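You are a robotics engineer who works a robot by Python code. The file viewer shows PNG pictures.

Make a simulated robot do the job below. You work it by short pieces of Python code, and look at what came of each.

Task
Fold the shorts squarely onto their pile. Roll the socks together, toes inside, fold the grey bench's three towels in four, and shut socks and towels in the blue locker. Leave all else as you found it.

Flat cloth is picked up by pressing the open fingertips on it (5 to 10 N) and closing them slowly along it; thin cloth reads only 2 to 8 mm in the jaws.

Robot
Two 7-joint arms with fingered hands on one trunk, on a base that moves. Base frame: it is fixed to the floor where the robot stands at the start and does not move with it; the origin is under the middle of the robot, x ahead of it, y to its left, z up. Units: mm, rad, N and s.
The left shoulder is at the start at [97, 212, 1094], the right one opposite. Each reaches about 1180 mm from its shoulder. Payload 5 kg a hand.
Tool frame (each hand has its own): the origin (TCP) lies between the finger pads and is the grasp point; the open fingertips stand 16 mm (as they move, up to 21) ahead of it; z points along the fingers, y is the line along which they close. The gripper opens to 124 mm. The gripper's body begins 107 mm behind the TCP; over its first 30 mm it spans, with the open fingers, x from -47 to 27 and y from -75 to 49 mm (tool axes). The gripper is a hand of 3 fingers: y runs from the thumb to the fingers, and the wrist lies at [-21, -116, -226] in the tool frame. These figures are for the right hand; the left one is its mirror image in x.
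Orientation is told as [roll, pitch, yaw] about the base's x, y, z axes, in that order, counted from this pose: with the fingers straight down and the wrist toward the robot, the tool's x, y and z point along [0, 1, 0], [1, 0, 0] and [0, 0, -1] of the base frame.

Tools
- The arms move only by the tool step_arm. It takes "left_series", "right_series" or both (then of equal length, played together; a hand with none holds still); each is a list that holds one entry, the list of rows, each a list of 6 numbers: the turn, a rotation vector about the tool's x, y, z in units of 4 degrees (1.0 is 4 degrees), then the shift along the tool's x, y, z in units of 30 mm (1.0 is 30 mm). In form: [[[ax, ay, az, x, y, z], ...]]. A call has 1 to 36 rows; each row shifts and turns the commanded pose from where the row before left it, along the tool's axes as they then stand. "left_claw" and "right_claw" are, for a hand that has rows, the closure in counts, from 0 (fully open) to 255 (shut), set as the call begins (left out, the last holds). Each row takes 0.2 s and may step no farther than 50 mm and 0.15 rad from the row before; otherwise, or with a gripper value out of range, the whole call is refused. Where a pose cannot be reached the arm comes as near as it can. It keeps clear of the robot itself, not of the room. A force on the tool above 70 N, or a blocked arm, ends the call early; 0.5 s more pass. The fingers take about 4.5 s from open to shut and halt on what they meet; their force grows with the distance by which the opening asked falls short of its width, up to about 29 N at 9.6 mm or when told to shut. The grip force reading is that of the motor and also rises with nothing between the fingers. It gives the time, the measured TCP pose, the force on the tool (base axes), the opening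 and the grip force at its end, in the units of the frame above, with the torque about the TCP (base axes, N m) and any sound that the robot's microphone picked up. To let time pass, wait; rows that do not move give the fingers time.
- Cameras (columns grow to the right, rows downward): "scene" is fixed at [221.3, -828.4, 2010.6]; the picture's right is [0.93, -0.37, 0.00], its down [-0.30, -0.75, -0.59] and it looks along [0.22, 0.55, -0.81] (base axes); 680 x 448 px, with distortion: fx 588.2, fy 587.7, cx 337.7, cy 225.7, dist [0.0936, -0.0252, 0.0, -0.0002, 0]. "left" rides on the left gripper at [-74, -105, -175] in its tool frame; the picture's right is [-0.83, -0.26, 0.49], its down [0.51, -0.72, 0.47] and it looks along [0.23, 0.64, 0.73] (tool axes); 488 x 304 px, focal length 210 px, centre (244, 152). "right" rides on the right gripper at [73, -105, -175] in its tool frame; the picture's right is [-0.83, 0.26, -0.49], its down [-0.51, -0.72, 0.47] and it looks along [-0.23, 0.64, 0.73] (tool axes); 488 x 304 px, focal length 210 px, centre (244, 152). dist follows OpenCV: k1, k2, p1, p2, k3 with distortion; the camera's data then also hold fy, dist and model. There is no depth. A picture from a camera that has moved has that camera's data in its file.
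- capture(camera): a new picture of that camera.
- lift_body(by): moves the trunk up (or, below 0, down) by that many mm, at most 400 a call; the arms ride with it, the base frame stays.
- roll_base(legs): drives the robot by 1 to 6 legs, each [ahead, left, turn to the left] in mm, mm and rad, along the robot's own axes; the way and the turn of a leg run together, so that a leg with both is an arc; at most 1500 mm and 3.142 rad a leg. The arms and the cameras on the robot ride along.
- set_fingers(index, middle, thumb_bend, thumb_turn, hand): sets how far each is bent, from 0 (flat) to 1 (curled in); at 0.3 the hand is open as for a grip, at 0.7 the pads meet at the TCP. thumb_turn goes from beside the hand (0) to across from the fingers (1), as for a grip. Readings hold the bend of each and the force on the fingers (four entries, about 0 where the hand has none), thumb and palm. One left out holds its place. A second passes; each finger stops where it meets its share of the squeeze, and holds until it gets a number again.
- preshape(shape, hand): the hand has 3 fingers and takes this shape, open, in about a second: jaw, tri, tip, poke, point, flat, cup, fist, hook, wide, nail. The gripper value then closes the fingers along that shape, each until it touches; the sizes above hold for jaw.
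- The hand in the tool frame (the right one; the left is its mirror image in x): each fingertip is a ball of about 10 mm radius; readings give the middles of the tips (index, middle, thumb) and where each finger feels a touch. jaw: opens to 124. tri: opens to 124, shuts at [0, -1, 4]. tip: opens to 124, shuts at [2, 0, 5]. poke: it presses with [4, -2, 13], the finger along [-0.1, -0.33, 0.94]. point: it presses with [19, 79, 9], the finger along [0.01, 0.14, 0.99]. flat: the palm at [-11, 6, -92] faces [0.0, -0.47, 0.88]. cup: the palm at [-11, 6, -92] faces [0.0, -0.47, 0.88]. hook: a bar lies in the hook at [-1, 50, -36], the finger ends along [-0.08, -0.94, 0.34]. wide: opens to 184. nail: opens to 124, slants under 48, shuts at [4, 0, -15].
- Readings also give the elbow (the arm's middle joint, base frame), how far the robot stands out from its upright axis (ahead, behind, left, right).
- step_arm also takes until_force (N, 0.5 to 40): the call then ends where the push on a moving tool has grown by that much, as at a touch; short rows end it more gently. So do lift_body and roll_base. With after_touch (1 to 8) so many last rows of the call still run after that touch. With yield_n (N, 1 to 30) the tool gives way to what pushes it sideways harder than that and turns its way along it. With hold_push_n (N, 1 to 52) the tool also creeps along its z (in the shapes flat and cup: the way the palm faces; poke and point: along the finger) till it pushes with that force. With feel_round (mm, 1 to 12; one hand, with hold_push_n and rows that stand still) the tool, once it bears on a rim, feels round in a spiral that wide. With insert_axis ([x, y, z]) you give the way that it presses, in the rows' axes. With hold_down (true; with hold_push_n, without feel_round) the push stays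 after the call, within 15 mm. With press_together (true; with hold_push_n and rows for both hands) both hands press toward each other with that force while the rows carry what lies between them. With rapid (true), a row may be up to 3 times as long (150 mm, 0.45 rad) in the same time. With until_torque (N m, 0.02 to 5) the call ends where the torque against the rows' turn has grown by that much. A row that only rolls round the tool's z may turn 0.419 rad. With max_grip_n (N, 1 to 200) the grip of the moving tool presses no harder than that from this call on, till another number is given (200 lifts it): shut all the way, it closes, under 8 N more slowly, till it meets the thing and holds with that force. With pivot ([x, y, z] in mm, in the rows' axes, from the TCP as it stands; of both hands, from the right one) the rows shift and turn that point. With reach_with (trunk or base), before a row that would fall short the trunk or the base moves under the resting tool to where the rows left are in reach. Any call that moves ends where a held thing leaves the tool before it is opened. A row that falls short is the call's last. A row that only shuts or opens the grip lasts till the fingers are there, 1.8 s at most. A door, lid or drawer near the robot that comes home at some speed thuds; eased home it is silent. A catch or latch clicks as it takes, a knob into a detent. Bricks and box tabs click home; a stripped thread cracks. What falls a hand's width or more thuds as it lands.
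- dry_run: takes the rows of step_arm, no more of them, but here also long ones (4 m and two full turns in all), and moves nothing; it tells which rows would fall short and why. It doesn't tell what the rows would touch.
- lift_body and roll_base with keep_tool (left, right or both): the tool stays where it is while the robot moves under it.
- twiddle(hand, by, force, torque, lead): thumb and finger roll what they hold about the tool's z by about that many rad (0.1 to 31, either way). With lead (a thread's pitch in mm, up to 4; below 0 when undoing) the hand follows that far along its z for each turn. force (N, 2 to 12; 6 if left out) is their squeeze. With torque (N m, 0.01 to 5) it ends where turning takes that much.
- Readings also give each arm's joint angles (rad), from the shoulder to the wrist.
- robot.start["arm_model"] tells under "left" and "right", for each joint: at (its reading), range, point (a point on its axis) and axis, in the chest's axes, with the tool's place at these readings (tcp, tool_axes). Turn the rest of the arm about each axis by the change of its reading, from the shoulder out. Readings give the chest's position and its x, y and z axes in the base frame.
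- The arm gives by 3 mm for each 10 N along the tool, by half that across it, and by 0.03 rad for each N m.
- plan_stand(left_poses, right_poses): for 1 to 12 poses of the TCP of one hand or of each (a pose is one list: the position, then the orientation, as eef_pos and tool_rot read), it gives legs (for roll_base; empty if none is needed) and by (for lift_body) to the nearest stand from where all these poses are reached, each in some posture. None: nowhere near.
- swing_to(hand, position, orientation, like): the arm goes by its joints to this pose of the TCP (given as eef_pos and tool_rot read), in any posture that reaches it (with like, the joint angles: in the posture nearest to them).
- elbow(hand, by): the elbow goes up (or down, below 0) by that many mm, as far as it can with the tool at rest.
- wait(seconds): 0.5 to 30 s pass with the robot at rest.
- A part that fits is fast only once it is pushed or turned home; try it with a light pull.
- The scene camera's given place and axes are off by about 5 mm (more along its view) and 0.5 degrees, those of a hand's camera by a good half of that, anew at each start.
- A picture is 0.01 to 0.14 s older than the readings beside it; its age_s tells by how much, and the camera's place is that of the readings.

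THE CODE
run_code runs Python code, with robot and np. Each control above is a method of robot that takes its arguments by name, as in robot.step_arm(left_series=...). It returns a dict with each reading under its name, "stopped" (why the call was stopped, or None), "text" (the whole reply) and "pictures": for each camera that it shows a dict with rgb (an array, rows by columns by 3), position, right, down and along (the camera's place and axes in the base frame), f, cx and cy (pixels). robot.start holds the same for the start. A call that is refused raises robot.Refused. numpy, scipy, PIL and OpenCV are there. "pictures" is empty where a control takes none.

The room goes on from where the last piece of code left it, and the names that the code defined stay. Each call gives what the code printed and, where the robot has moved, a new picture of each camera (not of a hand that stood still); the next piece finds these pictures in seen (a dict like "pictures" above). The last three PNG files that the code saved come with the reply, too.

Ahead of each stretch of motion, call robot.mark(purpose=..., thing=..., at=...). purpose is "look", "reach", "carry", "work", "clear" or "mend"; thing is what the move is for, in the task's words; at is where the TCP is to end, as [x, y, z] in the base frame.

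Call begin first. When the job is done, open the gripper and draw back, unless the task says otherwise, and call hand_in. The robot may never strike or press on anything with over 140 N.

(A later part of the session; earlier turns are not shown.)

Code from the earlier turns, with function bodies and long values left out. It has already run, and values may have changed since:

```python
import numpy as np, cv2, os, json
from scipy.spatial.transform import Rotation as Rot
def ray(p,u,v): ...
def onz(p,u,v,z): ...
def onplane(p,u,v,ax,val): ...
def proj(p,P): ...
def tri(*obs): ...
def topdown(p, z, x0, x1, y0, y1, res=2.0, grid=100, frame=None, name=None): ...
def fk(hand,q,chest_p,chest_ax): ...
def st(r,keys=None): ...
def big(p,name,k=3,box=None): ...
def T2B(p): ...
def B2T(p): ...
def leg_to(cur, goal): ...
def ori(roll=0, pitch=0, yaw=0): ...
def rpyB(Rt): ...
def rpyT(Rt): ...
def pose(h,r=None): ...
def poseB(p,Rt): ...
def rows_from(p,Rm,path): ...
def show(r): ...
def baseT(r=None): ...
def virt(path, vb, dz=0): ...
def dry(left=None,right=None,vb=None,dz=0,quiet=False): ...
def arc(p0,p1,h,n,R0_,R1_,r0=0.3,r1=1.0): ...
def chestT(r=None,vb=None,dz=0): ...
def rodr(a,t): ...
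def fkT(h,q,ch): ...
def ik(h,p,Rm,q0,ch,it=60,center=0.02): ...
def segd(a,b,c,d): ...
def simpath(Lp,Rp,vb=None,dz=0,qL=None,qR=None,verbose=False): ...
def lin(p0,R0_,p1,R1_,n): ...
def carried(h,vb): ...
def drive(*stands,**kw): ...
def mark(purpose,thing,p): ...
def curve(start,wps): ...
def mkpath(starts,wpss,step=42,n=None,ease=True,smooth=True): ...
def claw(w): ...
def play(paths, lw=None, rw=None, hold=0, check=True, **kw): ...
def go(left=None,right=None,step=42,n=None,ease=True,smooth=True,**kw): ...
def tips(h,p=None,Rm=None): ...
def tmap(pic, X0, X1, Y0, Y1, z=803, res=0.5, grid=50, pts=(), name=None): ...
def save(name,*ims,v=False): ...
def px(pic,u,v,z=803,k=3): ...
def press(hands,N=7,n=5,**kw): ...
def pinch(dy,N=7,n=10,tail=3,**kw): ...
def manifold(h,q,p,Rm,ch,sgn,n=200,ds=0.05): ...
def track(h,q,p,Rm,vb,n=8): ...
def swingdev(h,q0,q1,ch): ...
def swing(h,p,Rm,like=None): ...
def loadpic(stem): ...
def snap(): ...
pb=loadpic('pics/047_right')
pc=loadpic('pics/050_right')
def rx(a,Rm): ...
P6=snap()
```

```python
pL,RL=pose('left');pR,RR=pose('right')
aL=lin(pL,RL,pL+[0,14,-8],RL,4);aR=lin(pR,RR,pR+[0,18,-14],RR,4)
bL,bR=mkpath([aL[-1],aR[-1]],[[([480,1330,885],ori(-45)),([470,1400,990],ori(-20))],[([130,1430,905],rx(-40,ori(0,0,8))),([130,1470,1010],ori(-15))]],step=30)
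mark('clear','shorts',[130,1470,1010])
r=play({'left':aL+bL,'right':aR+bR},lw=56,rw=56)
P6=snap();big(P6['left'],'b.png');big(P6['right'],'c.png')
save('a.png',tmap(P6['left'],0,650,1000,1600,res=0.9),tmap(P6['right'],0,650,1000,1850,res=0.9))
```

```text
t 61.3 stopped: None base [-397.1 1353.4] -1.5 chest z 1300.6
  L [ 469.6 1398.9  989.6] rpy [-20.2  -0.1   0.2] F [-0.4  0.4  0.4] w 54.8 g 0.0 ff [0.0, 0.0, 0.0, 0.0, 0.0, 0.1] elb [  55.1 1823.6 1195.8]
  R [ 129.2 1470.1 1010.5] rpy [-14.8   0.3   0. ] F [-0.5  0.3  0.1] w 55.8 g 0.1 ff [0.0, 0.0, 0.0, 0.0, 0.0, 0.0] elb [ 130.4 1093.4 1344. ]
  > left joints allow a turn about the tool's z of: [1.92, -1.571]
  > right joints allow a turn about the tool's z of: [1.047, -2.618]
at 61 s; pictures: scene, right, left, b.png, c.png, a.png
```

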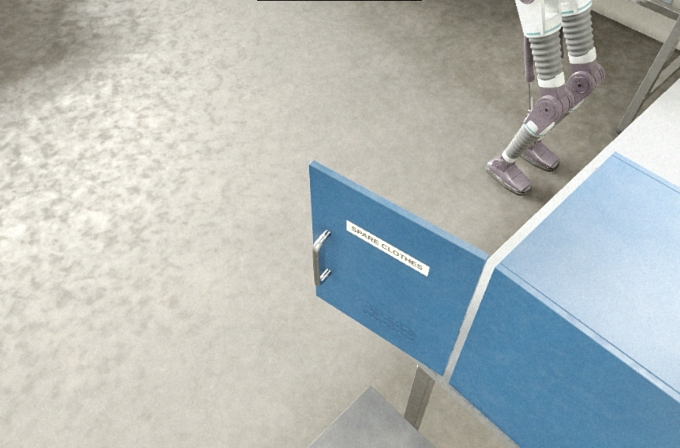

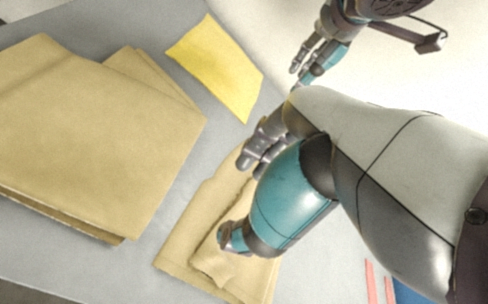

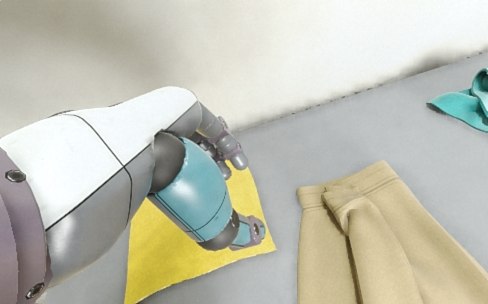

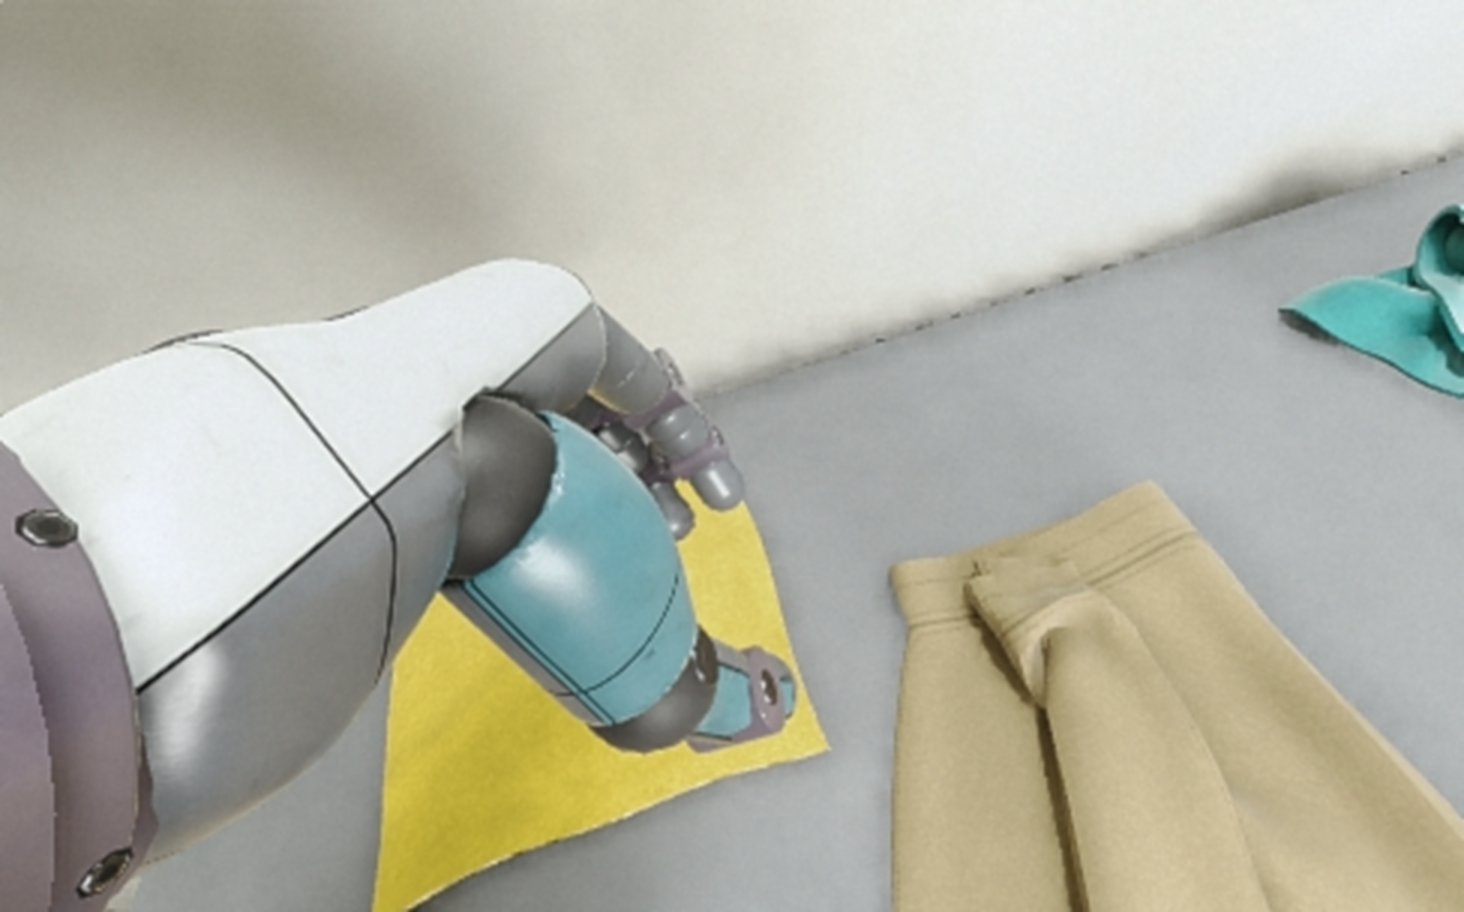

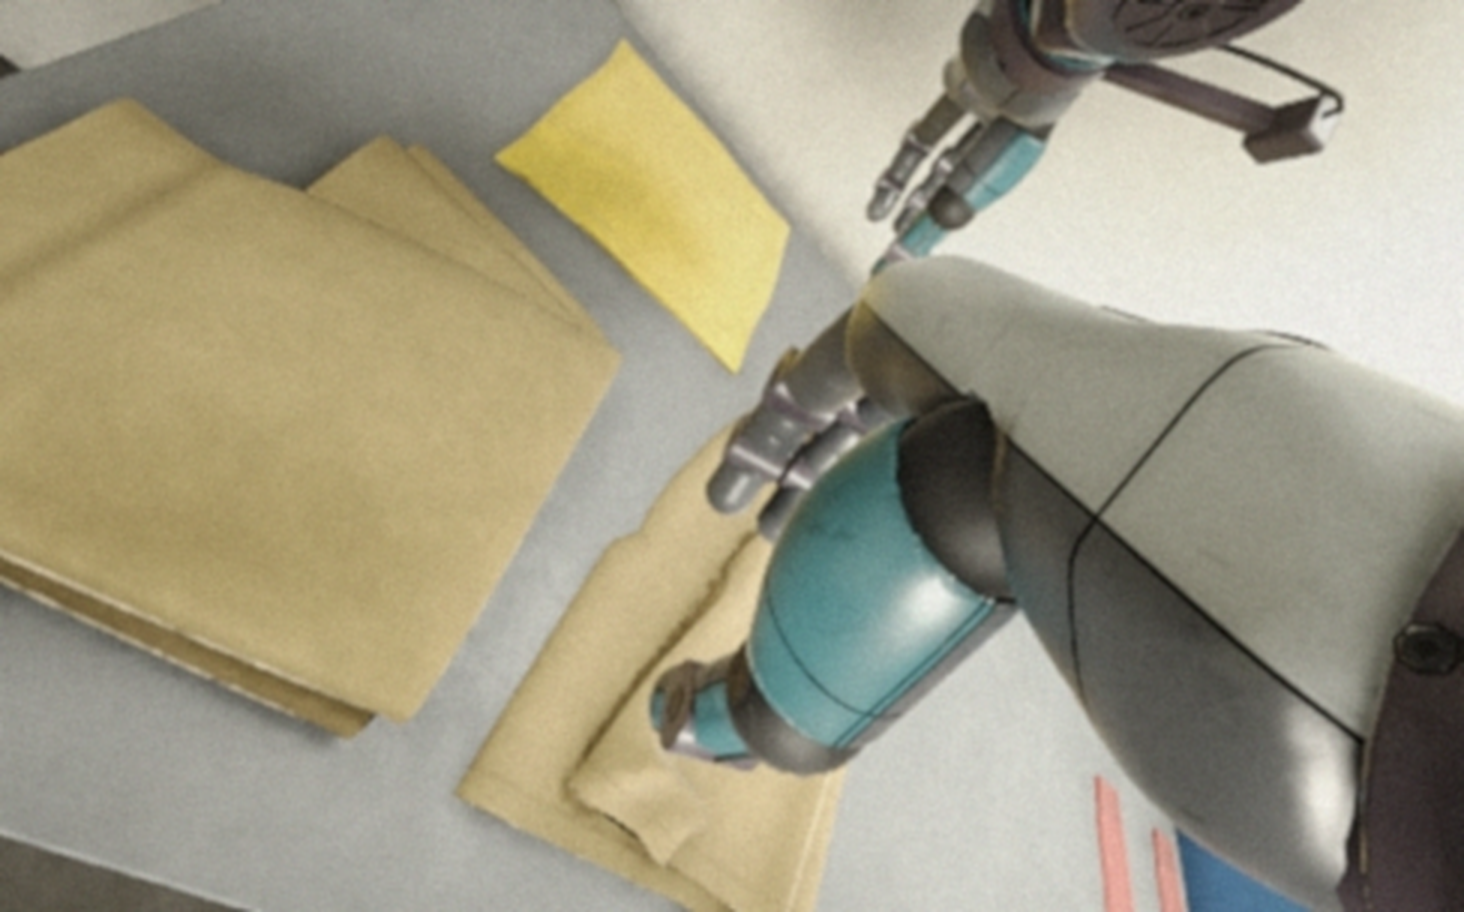

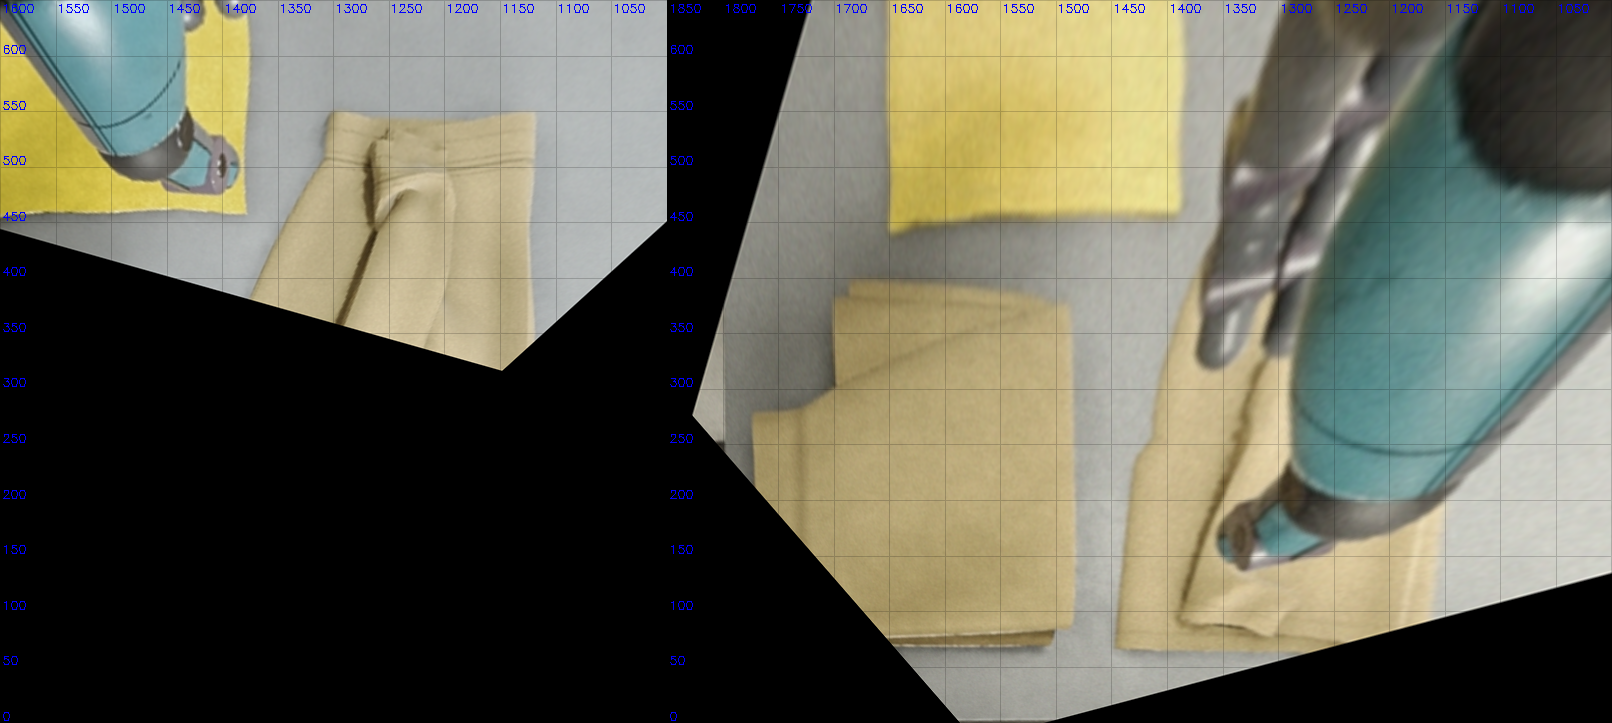

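```python
mark('mend','shorts',[450,1210,830])
r=go(left=[([445,1212,885],ori())],right=[([135,1305,885],ori())])
P7=snap();big(P7['left'],'b.png');big(P7['right'],'c.png')
save('a.png',tmap(P7['left'],0,650,1050,1550,z=812,res=0.7,pts=tips('left')),tmap(P7['right'],0,650,1050,1550,z=812,res=0.7,pts=tips('right')))
```

```text
t 63.2 stopped: None base [-397.1 1353.4] -1.5 chest z 1300.3
  L [ 445.  1213.   884.4] rpy [0.3 0.  0.2] F [0.  0.6 0.5] w 54.8 g 0.0 ff [0.1, 0.1, 0.0, 0.0, 0.1, 0.1] elb [ 125.8 1621.4 1173. ]
  R [ 135.5 1305.3  884.7] rpy [-0.  -0.2 -0.1] F [-0.  -0.1  0. ] w 55.6 g 0.0 ff [0.1, 0.0, 0.0, 0.0, 0.1, 0.1] elb [  53.7  871.8 1267.1]
  > left joints allow a turn about the tool's z of: [2.094, -1.571]
  > right joints allow a turn about the tool's z of: [1.222, -1.222]
at 63 s; pictures: scene, right, left, b.png, c.png, a.png
```

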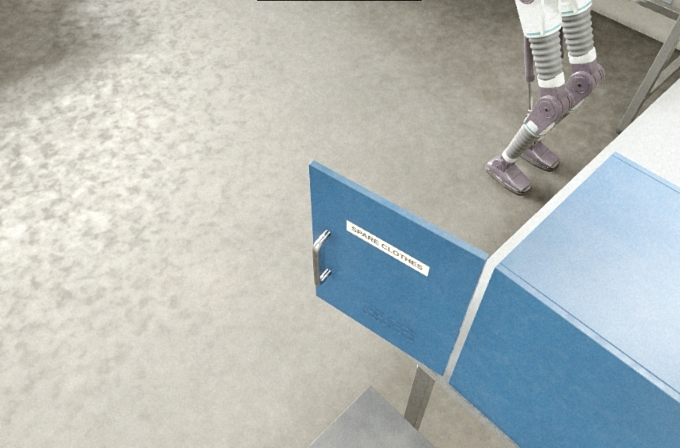

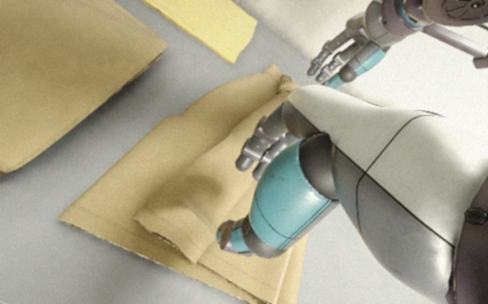

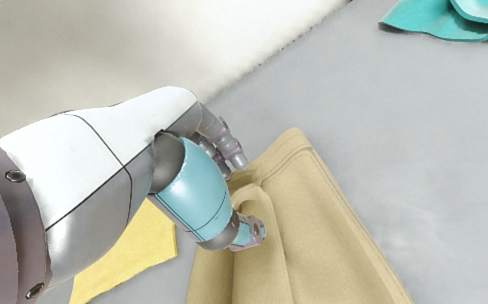

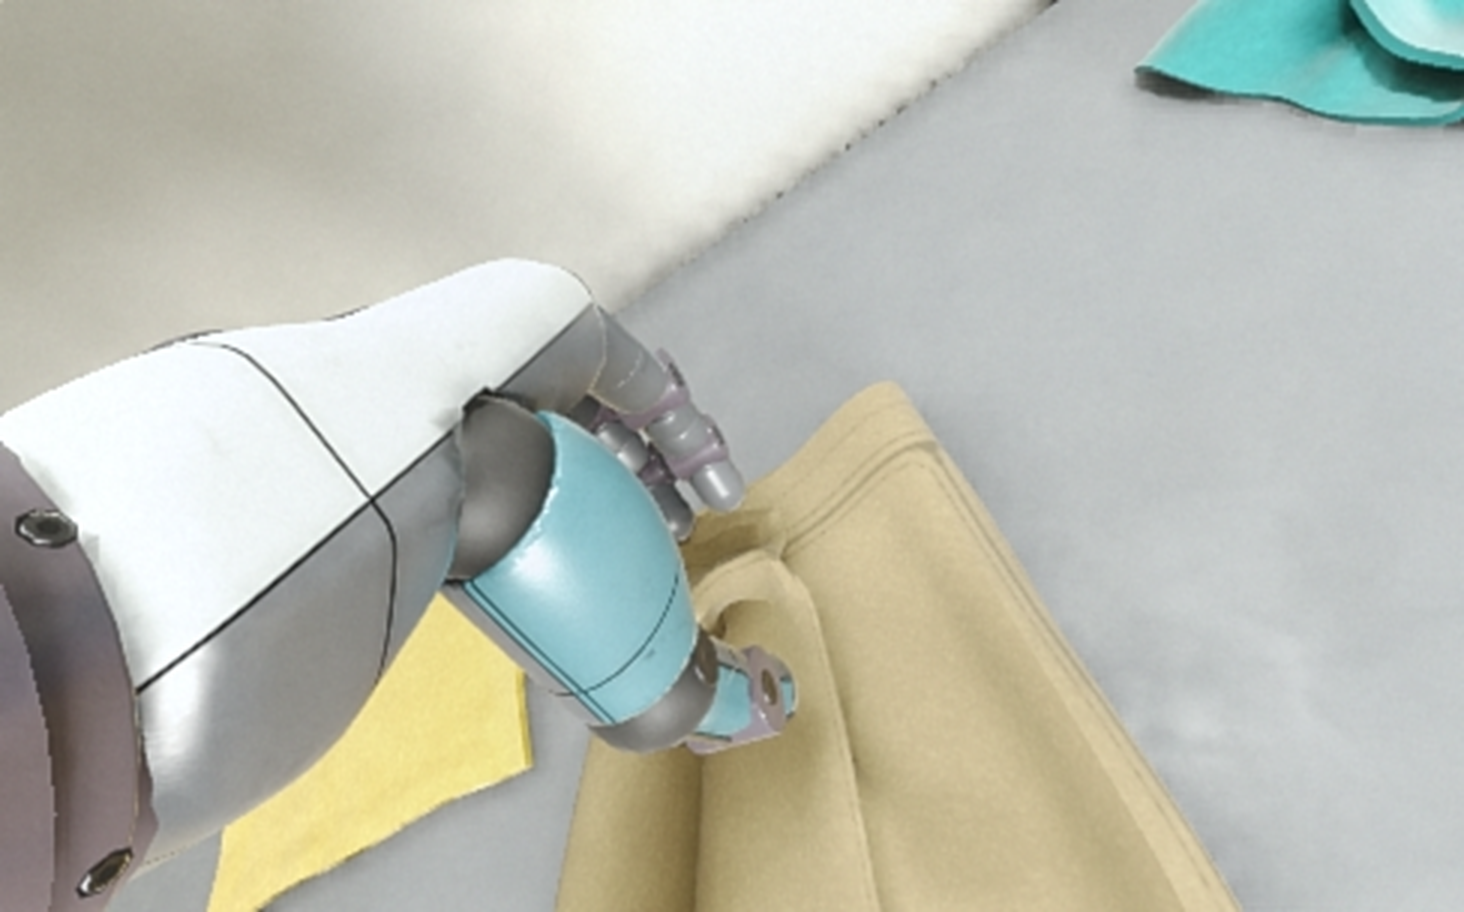

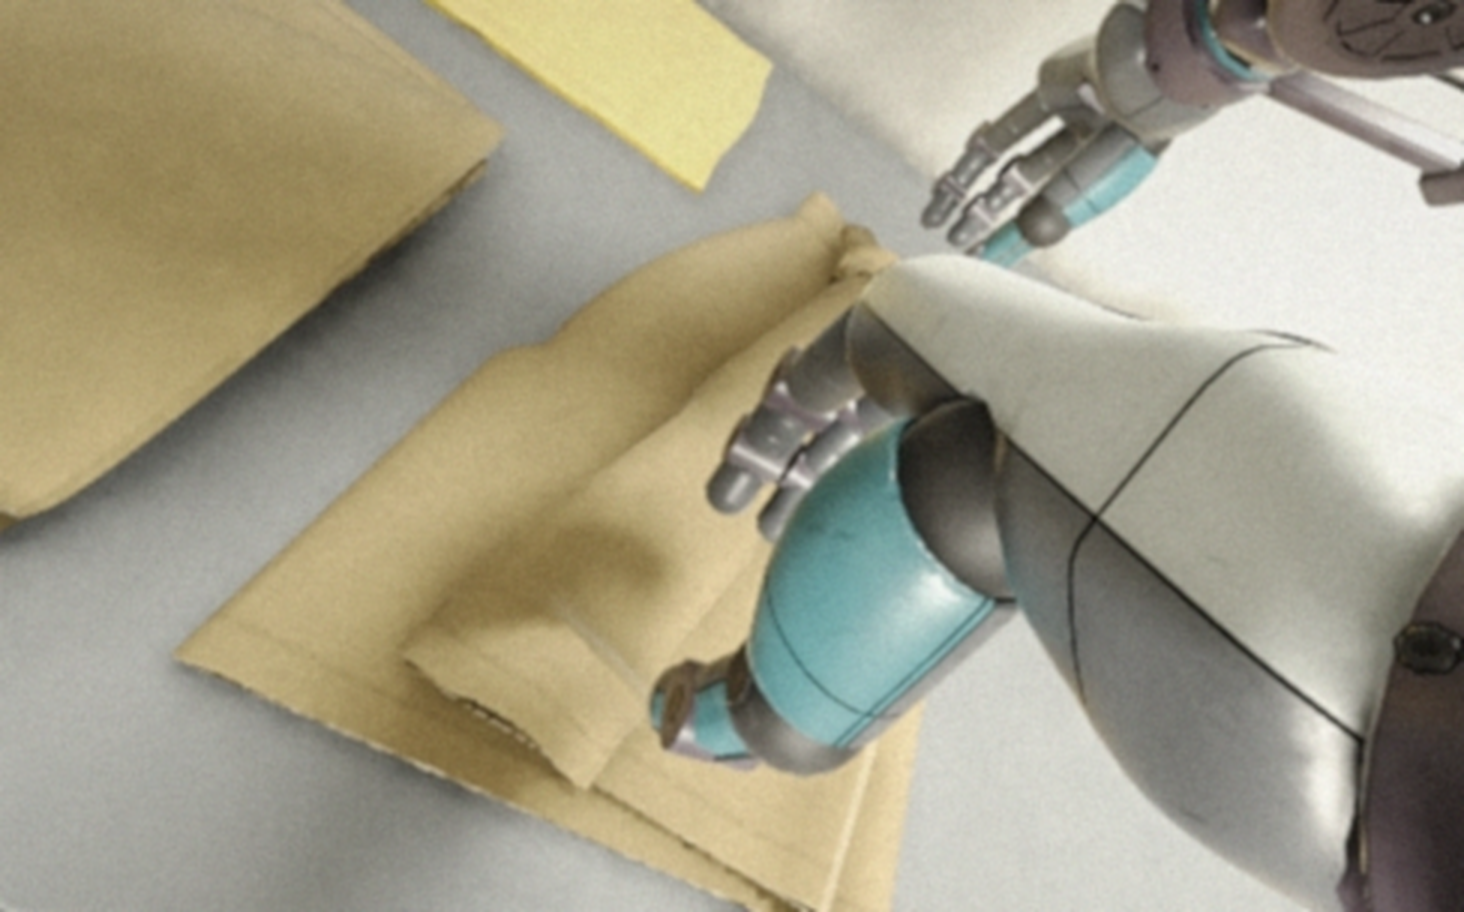

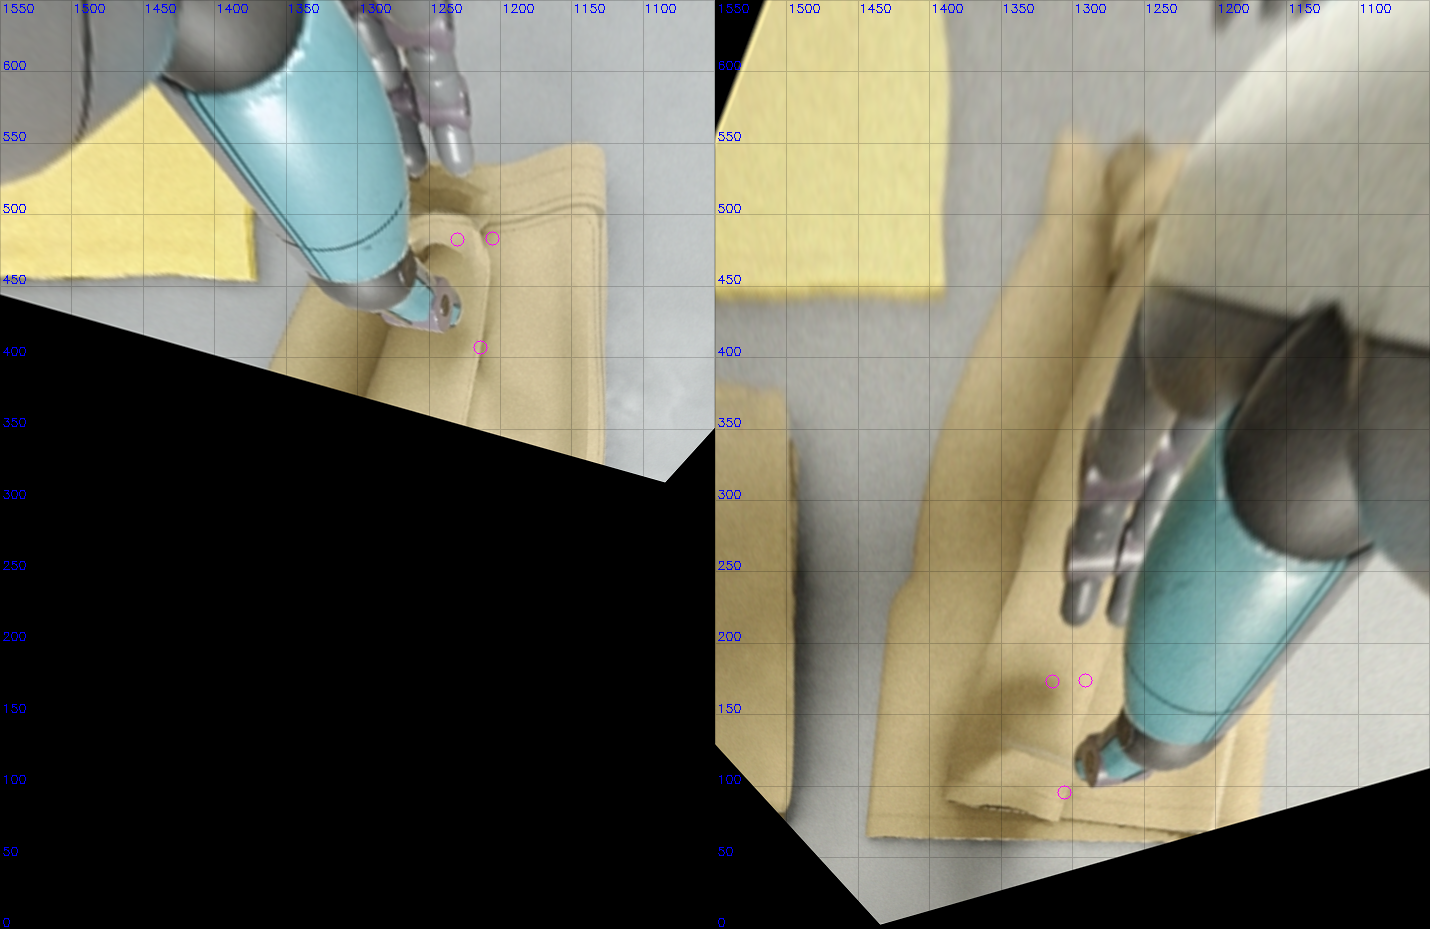

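```python
mark('mend','shorts',[455,1278,822])
r=go(left=[([440,1229,832],ori())],right=[([140,1317,832],ori())],step=25)
r=press(['left','right'],2,6)
def slide(d,N,n,**kw):
    a={}
    for h,v in d.items():
        p,Rm=pose(h);a[h+'_series']=[[[0,0,0,*map(float,Rm.T@np.array([*v,0.])/n/30)]]*n]
    return show(robot.step_arm(**a,hold_push_n=N,**kw))
r=slide({'left':(10,50),'right':(5,50)},2,6)
def look(X0=0,X1=650,Y0=1050,Y1=1550,z=808,res=0.7,bigs=True):
    P=snap()
    if bigs: big(P['left'],'b.png');big(P['right'],'c.png')
    save('a.png',tmap(P['left'],X0,X1,Y0,Y1,z=z,res=res,pts=tips('left')),tmap(P['right'],X0,X1,Y0,Y1,z=z,res=res,pts=tips('right')))
    return P
P8=look()
```

```text
t 64.2 stopped: None base [-397.1 1353.4] -1.5 chest z 1300.6
  L [ 440.5 1229.   832.8] rpy [-0.2  0.3 -0.3] F [-0.1 -0.2  0.6] w 54.8 g 0.0 ff [0.0, 0.1, 0.1, 0.0, 0.0, 0.0] elb [ 117.7 1632.2 1147.9]
  R [ 140.  1316.8  832.2] rpy [0.  0.1 0.1] F [ 0.1 -0.3  0. ] w 55.6 g 0.0 ff [0.0, 0.0, 0.0, 0.0, 0.1, 0.1] elb [  60.9  889.3 1230.9]
  > left joints allow a turn about the tool's z of: [2.094, -1.571]
  > right joints allow a turn about the tool's z of: [1.396, -1.222]
t 65.6 stopped: None base [-397.1 1353.4] -1.5 chest z 1300.6
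  L [ 439.9 1228.6  830.6] rpy [-0.   0.2 -0.1] F [0.  0.  1.1] w 56.2 g 0.0 ff [0.0, 0.0, 0.0, 0.1, 0.0, 0.0] elb [ 116.8 1630.4 1147.1]
  R [ 139.6 1317.1  828.4] rpy [0.  0.1 0.1] F [-0.1  0.2  0.4] w 55.6 g 0.0 ff [0.1, 0.1, 0.0, 0.0, 0.1, 0.0] elb [  61.1  889.4 1227.9]
  > left joints allow a turn about the tool's z of: [2.094, -1.571]
  > right joints allow a turn about the tool's z of: [1.396, -1.222]
t 67.3 stopped: None base [-397.1 1353.5] -1.5 chest z 1300.6
  L [ 450.1 1278.6  827.7] rpy [-0.1  0.2 -0.2] F [-0.4 -0.2  0.7] w 56.0 g 0.0 ff [0.0, 0.0, 0.0, 0.0, 0.0, 0.0] elb [ 108.1 1669.8 1145.1]
  R [ 145.3 1367.3  825.1] rpy [-0.1  0.1  0. ] F [-0.3 -0.1  0.4] w 55.6 g 0.0 ff [0.0, 0.0, 0.0, 0.0, 0.1, 0.0] elb [  82.4  935.6 1209.8]
  > left joints allow a turn about the tool's z of: [2.094, -1.745]
  > right joints allow a turn about the tool's z of: [1.222, -1.396]
at 67 s; pictures: scene, right, left, b.png, c.png, a.png
```

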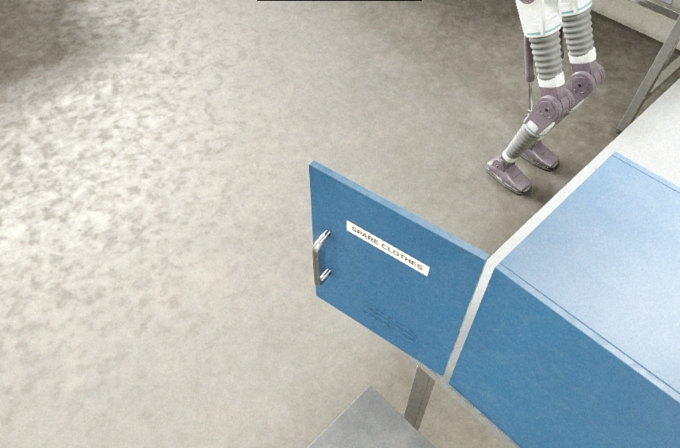

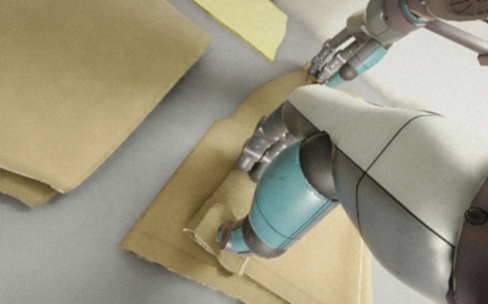

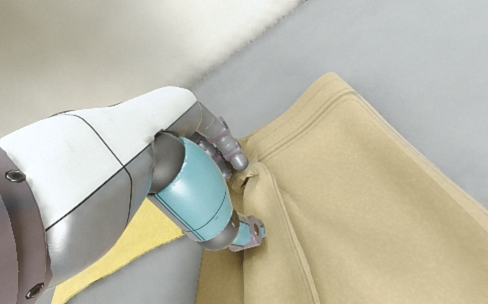

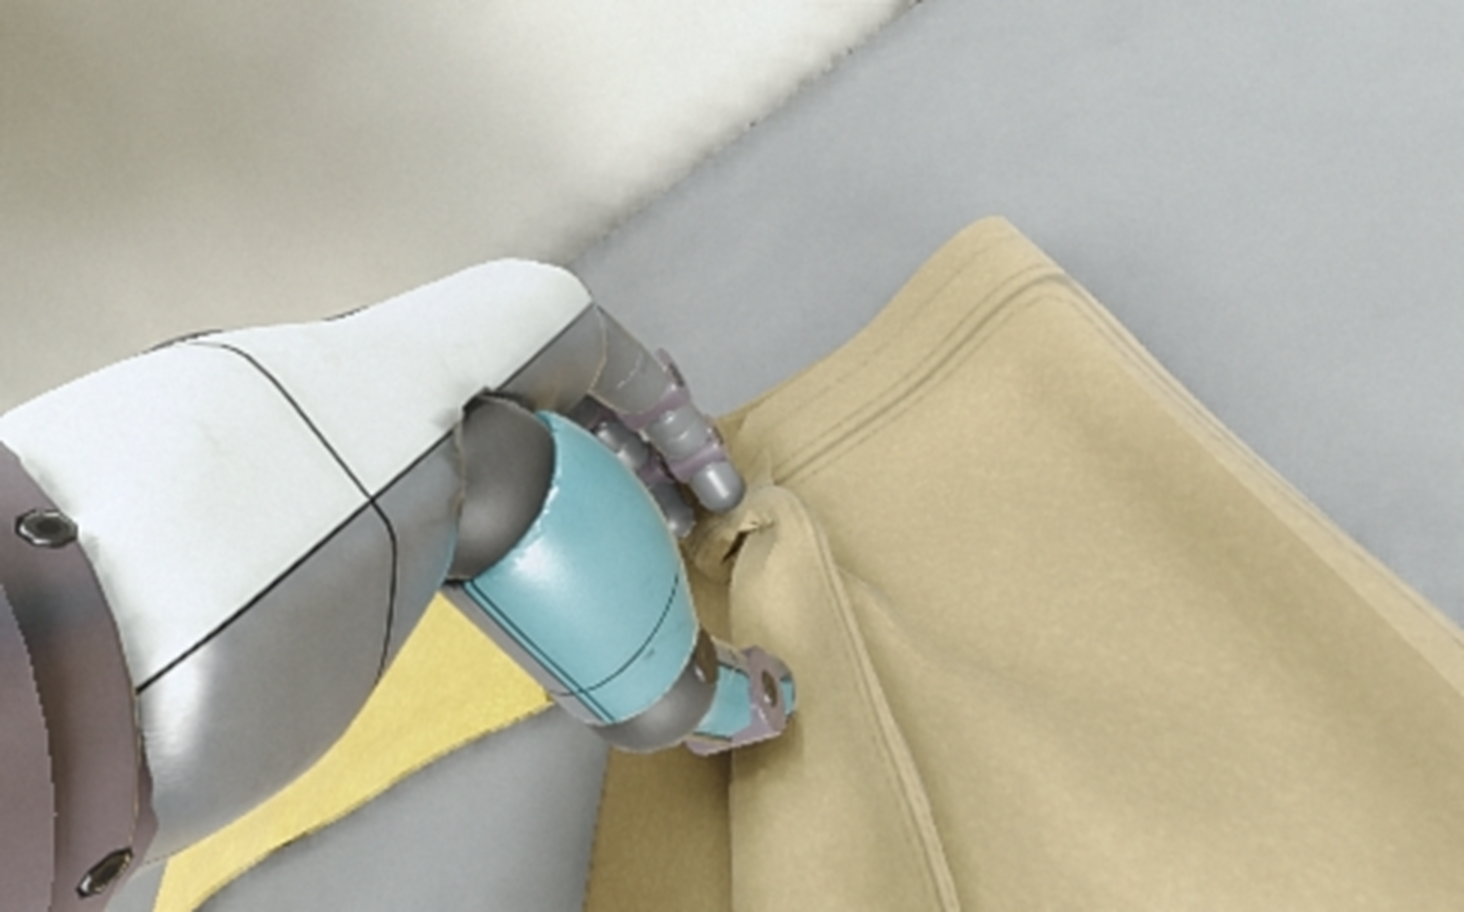

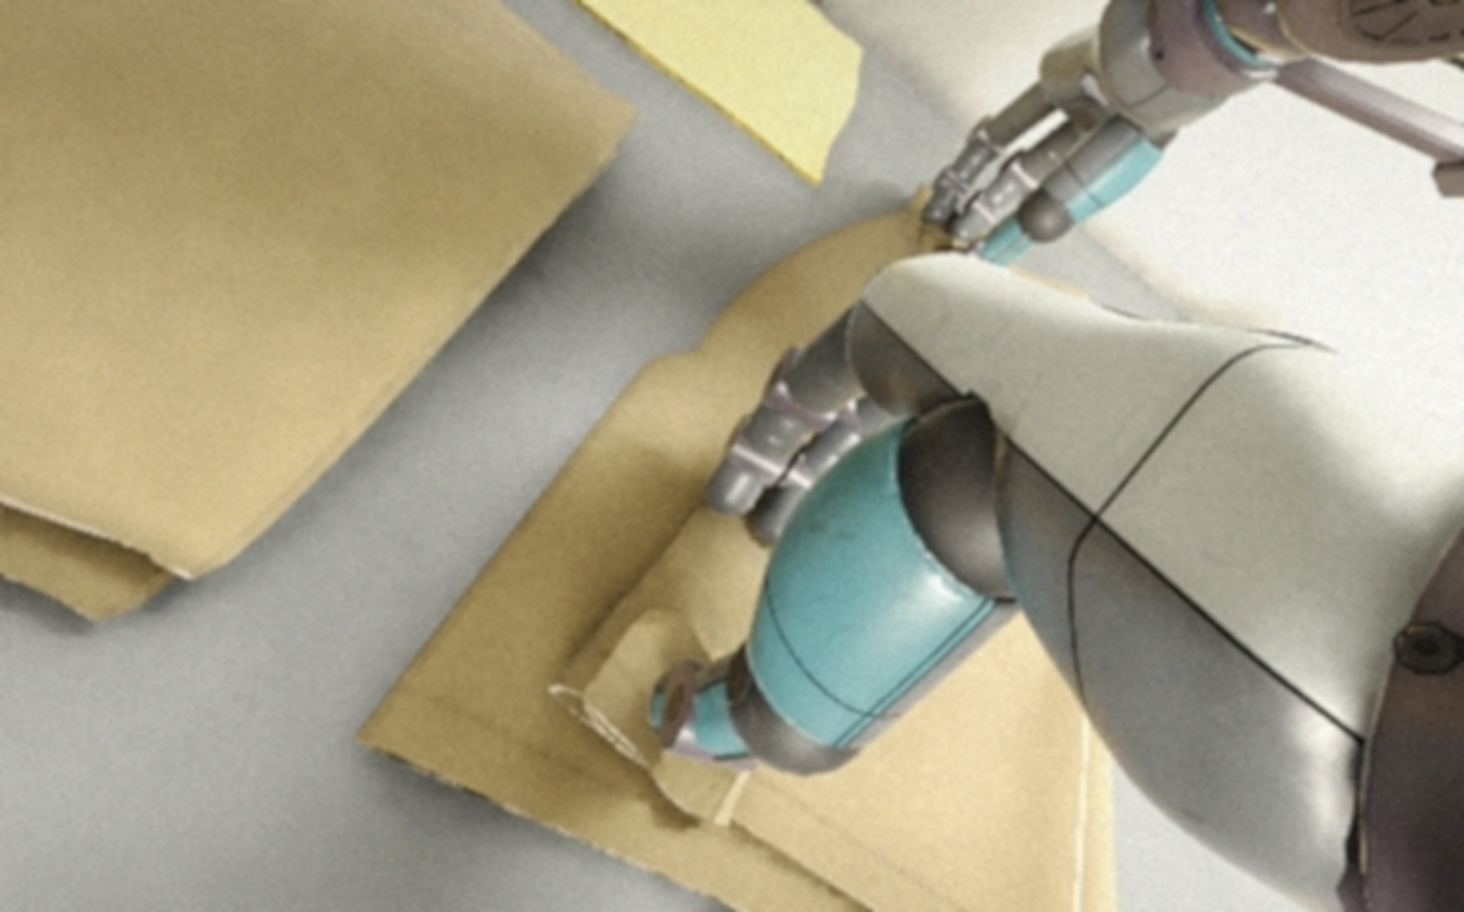

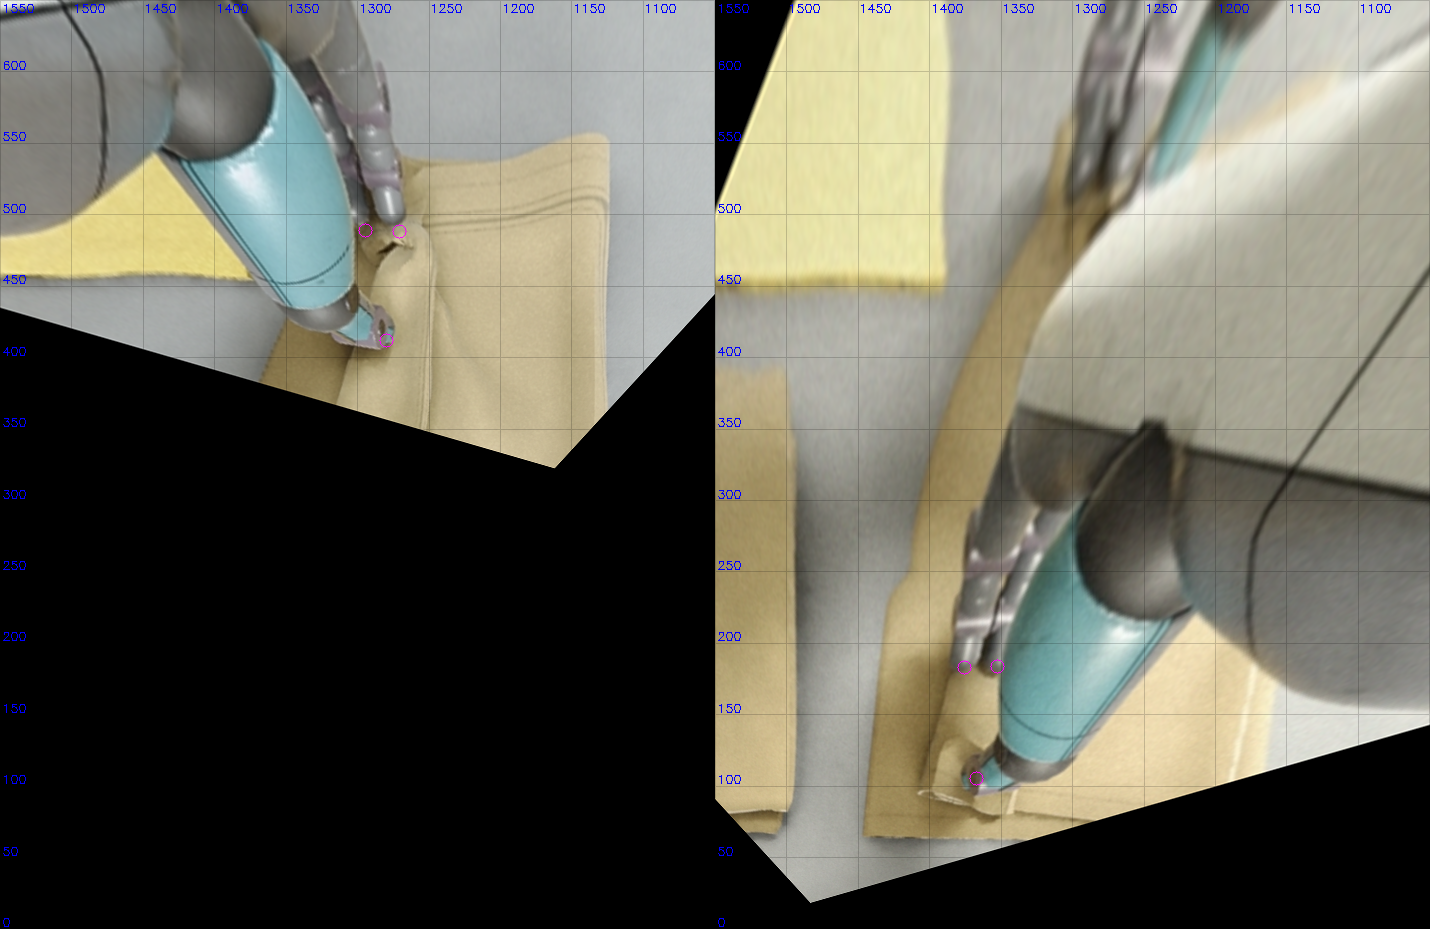

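```python
mark('mend','shorts',[445,1345,822])
r=slide({'left':(-4,66),'right':(0,78)},2,9)
P8=look()
```

```text
t 69.6 stopped: None base [-397.1 1353.5] -1.5 chest z 1300.5
  L [ 446.2 1344.5  823.1] rpy [-0.1  0.2 -0.1] F [-0.4  0.2  0.4] w 56.2 g 0.1 ff [0.1, 0.0, 0.1, 0.0, 0.1, 0.0] elb [  89.4 1726.2 1141.8]
  R [ 144.6 1445.8  819.2] rpy [0.  0.1 0. ] F [-0.2 -0.2 -0.1] w 56.0 g 0.1 ff [0.1, 0.0, 0.0, 0.1, 0.0, 0.0] elb [ 102.6 1008.4 1180. ]
  > left joints allow a turn about the tool's z of: [2.269, -2.094]
  > right joints allow a turn about the tool's z of: [1.222, -1.571]
at 70 s; pictures: scene, right, left, b.png, c.png, a.png
```

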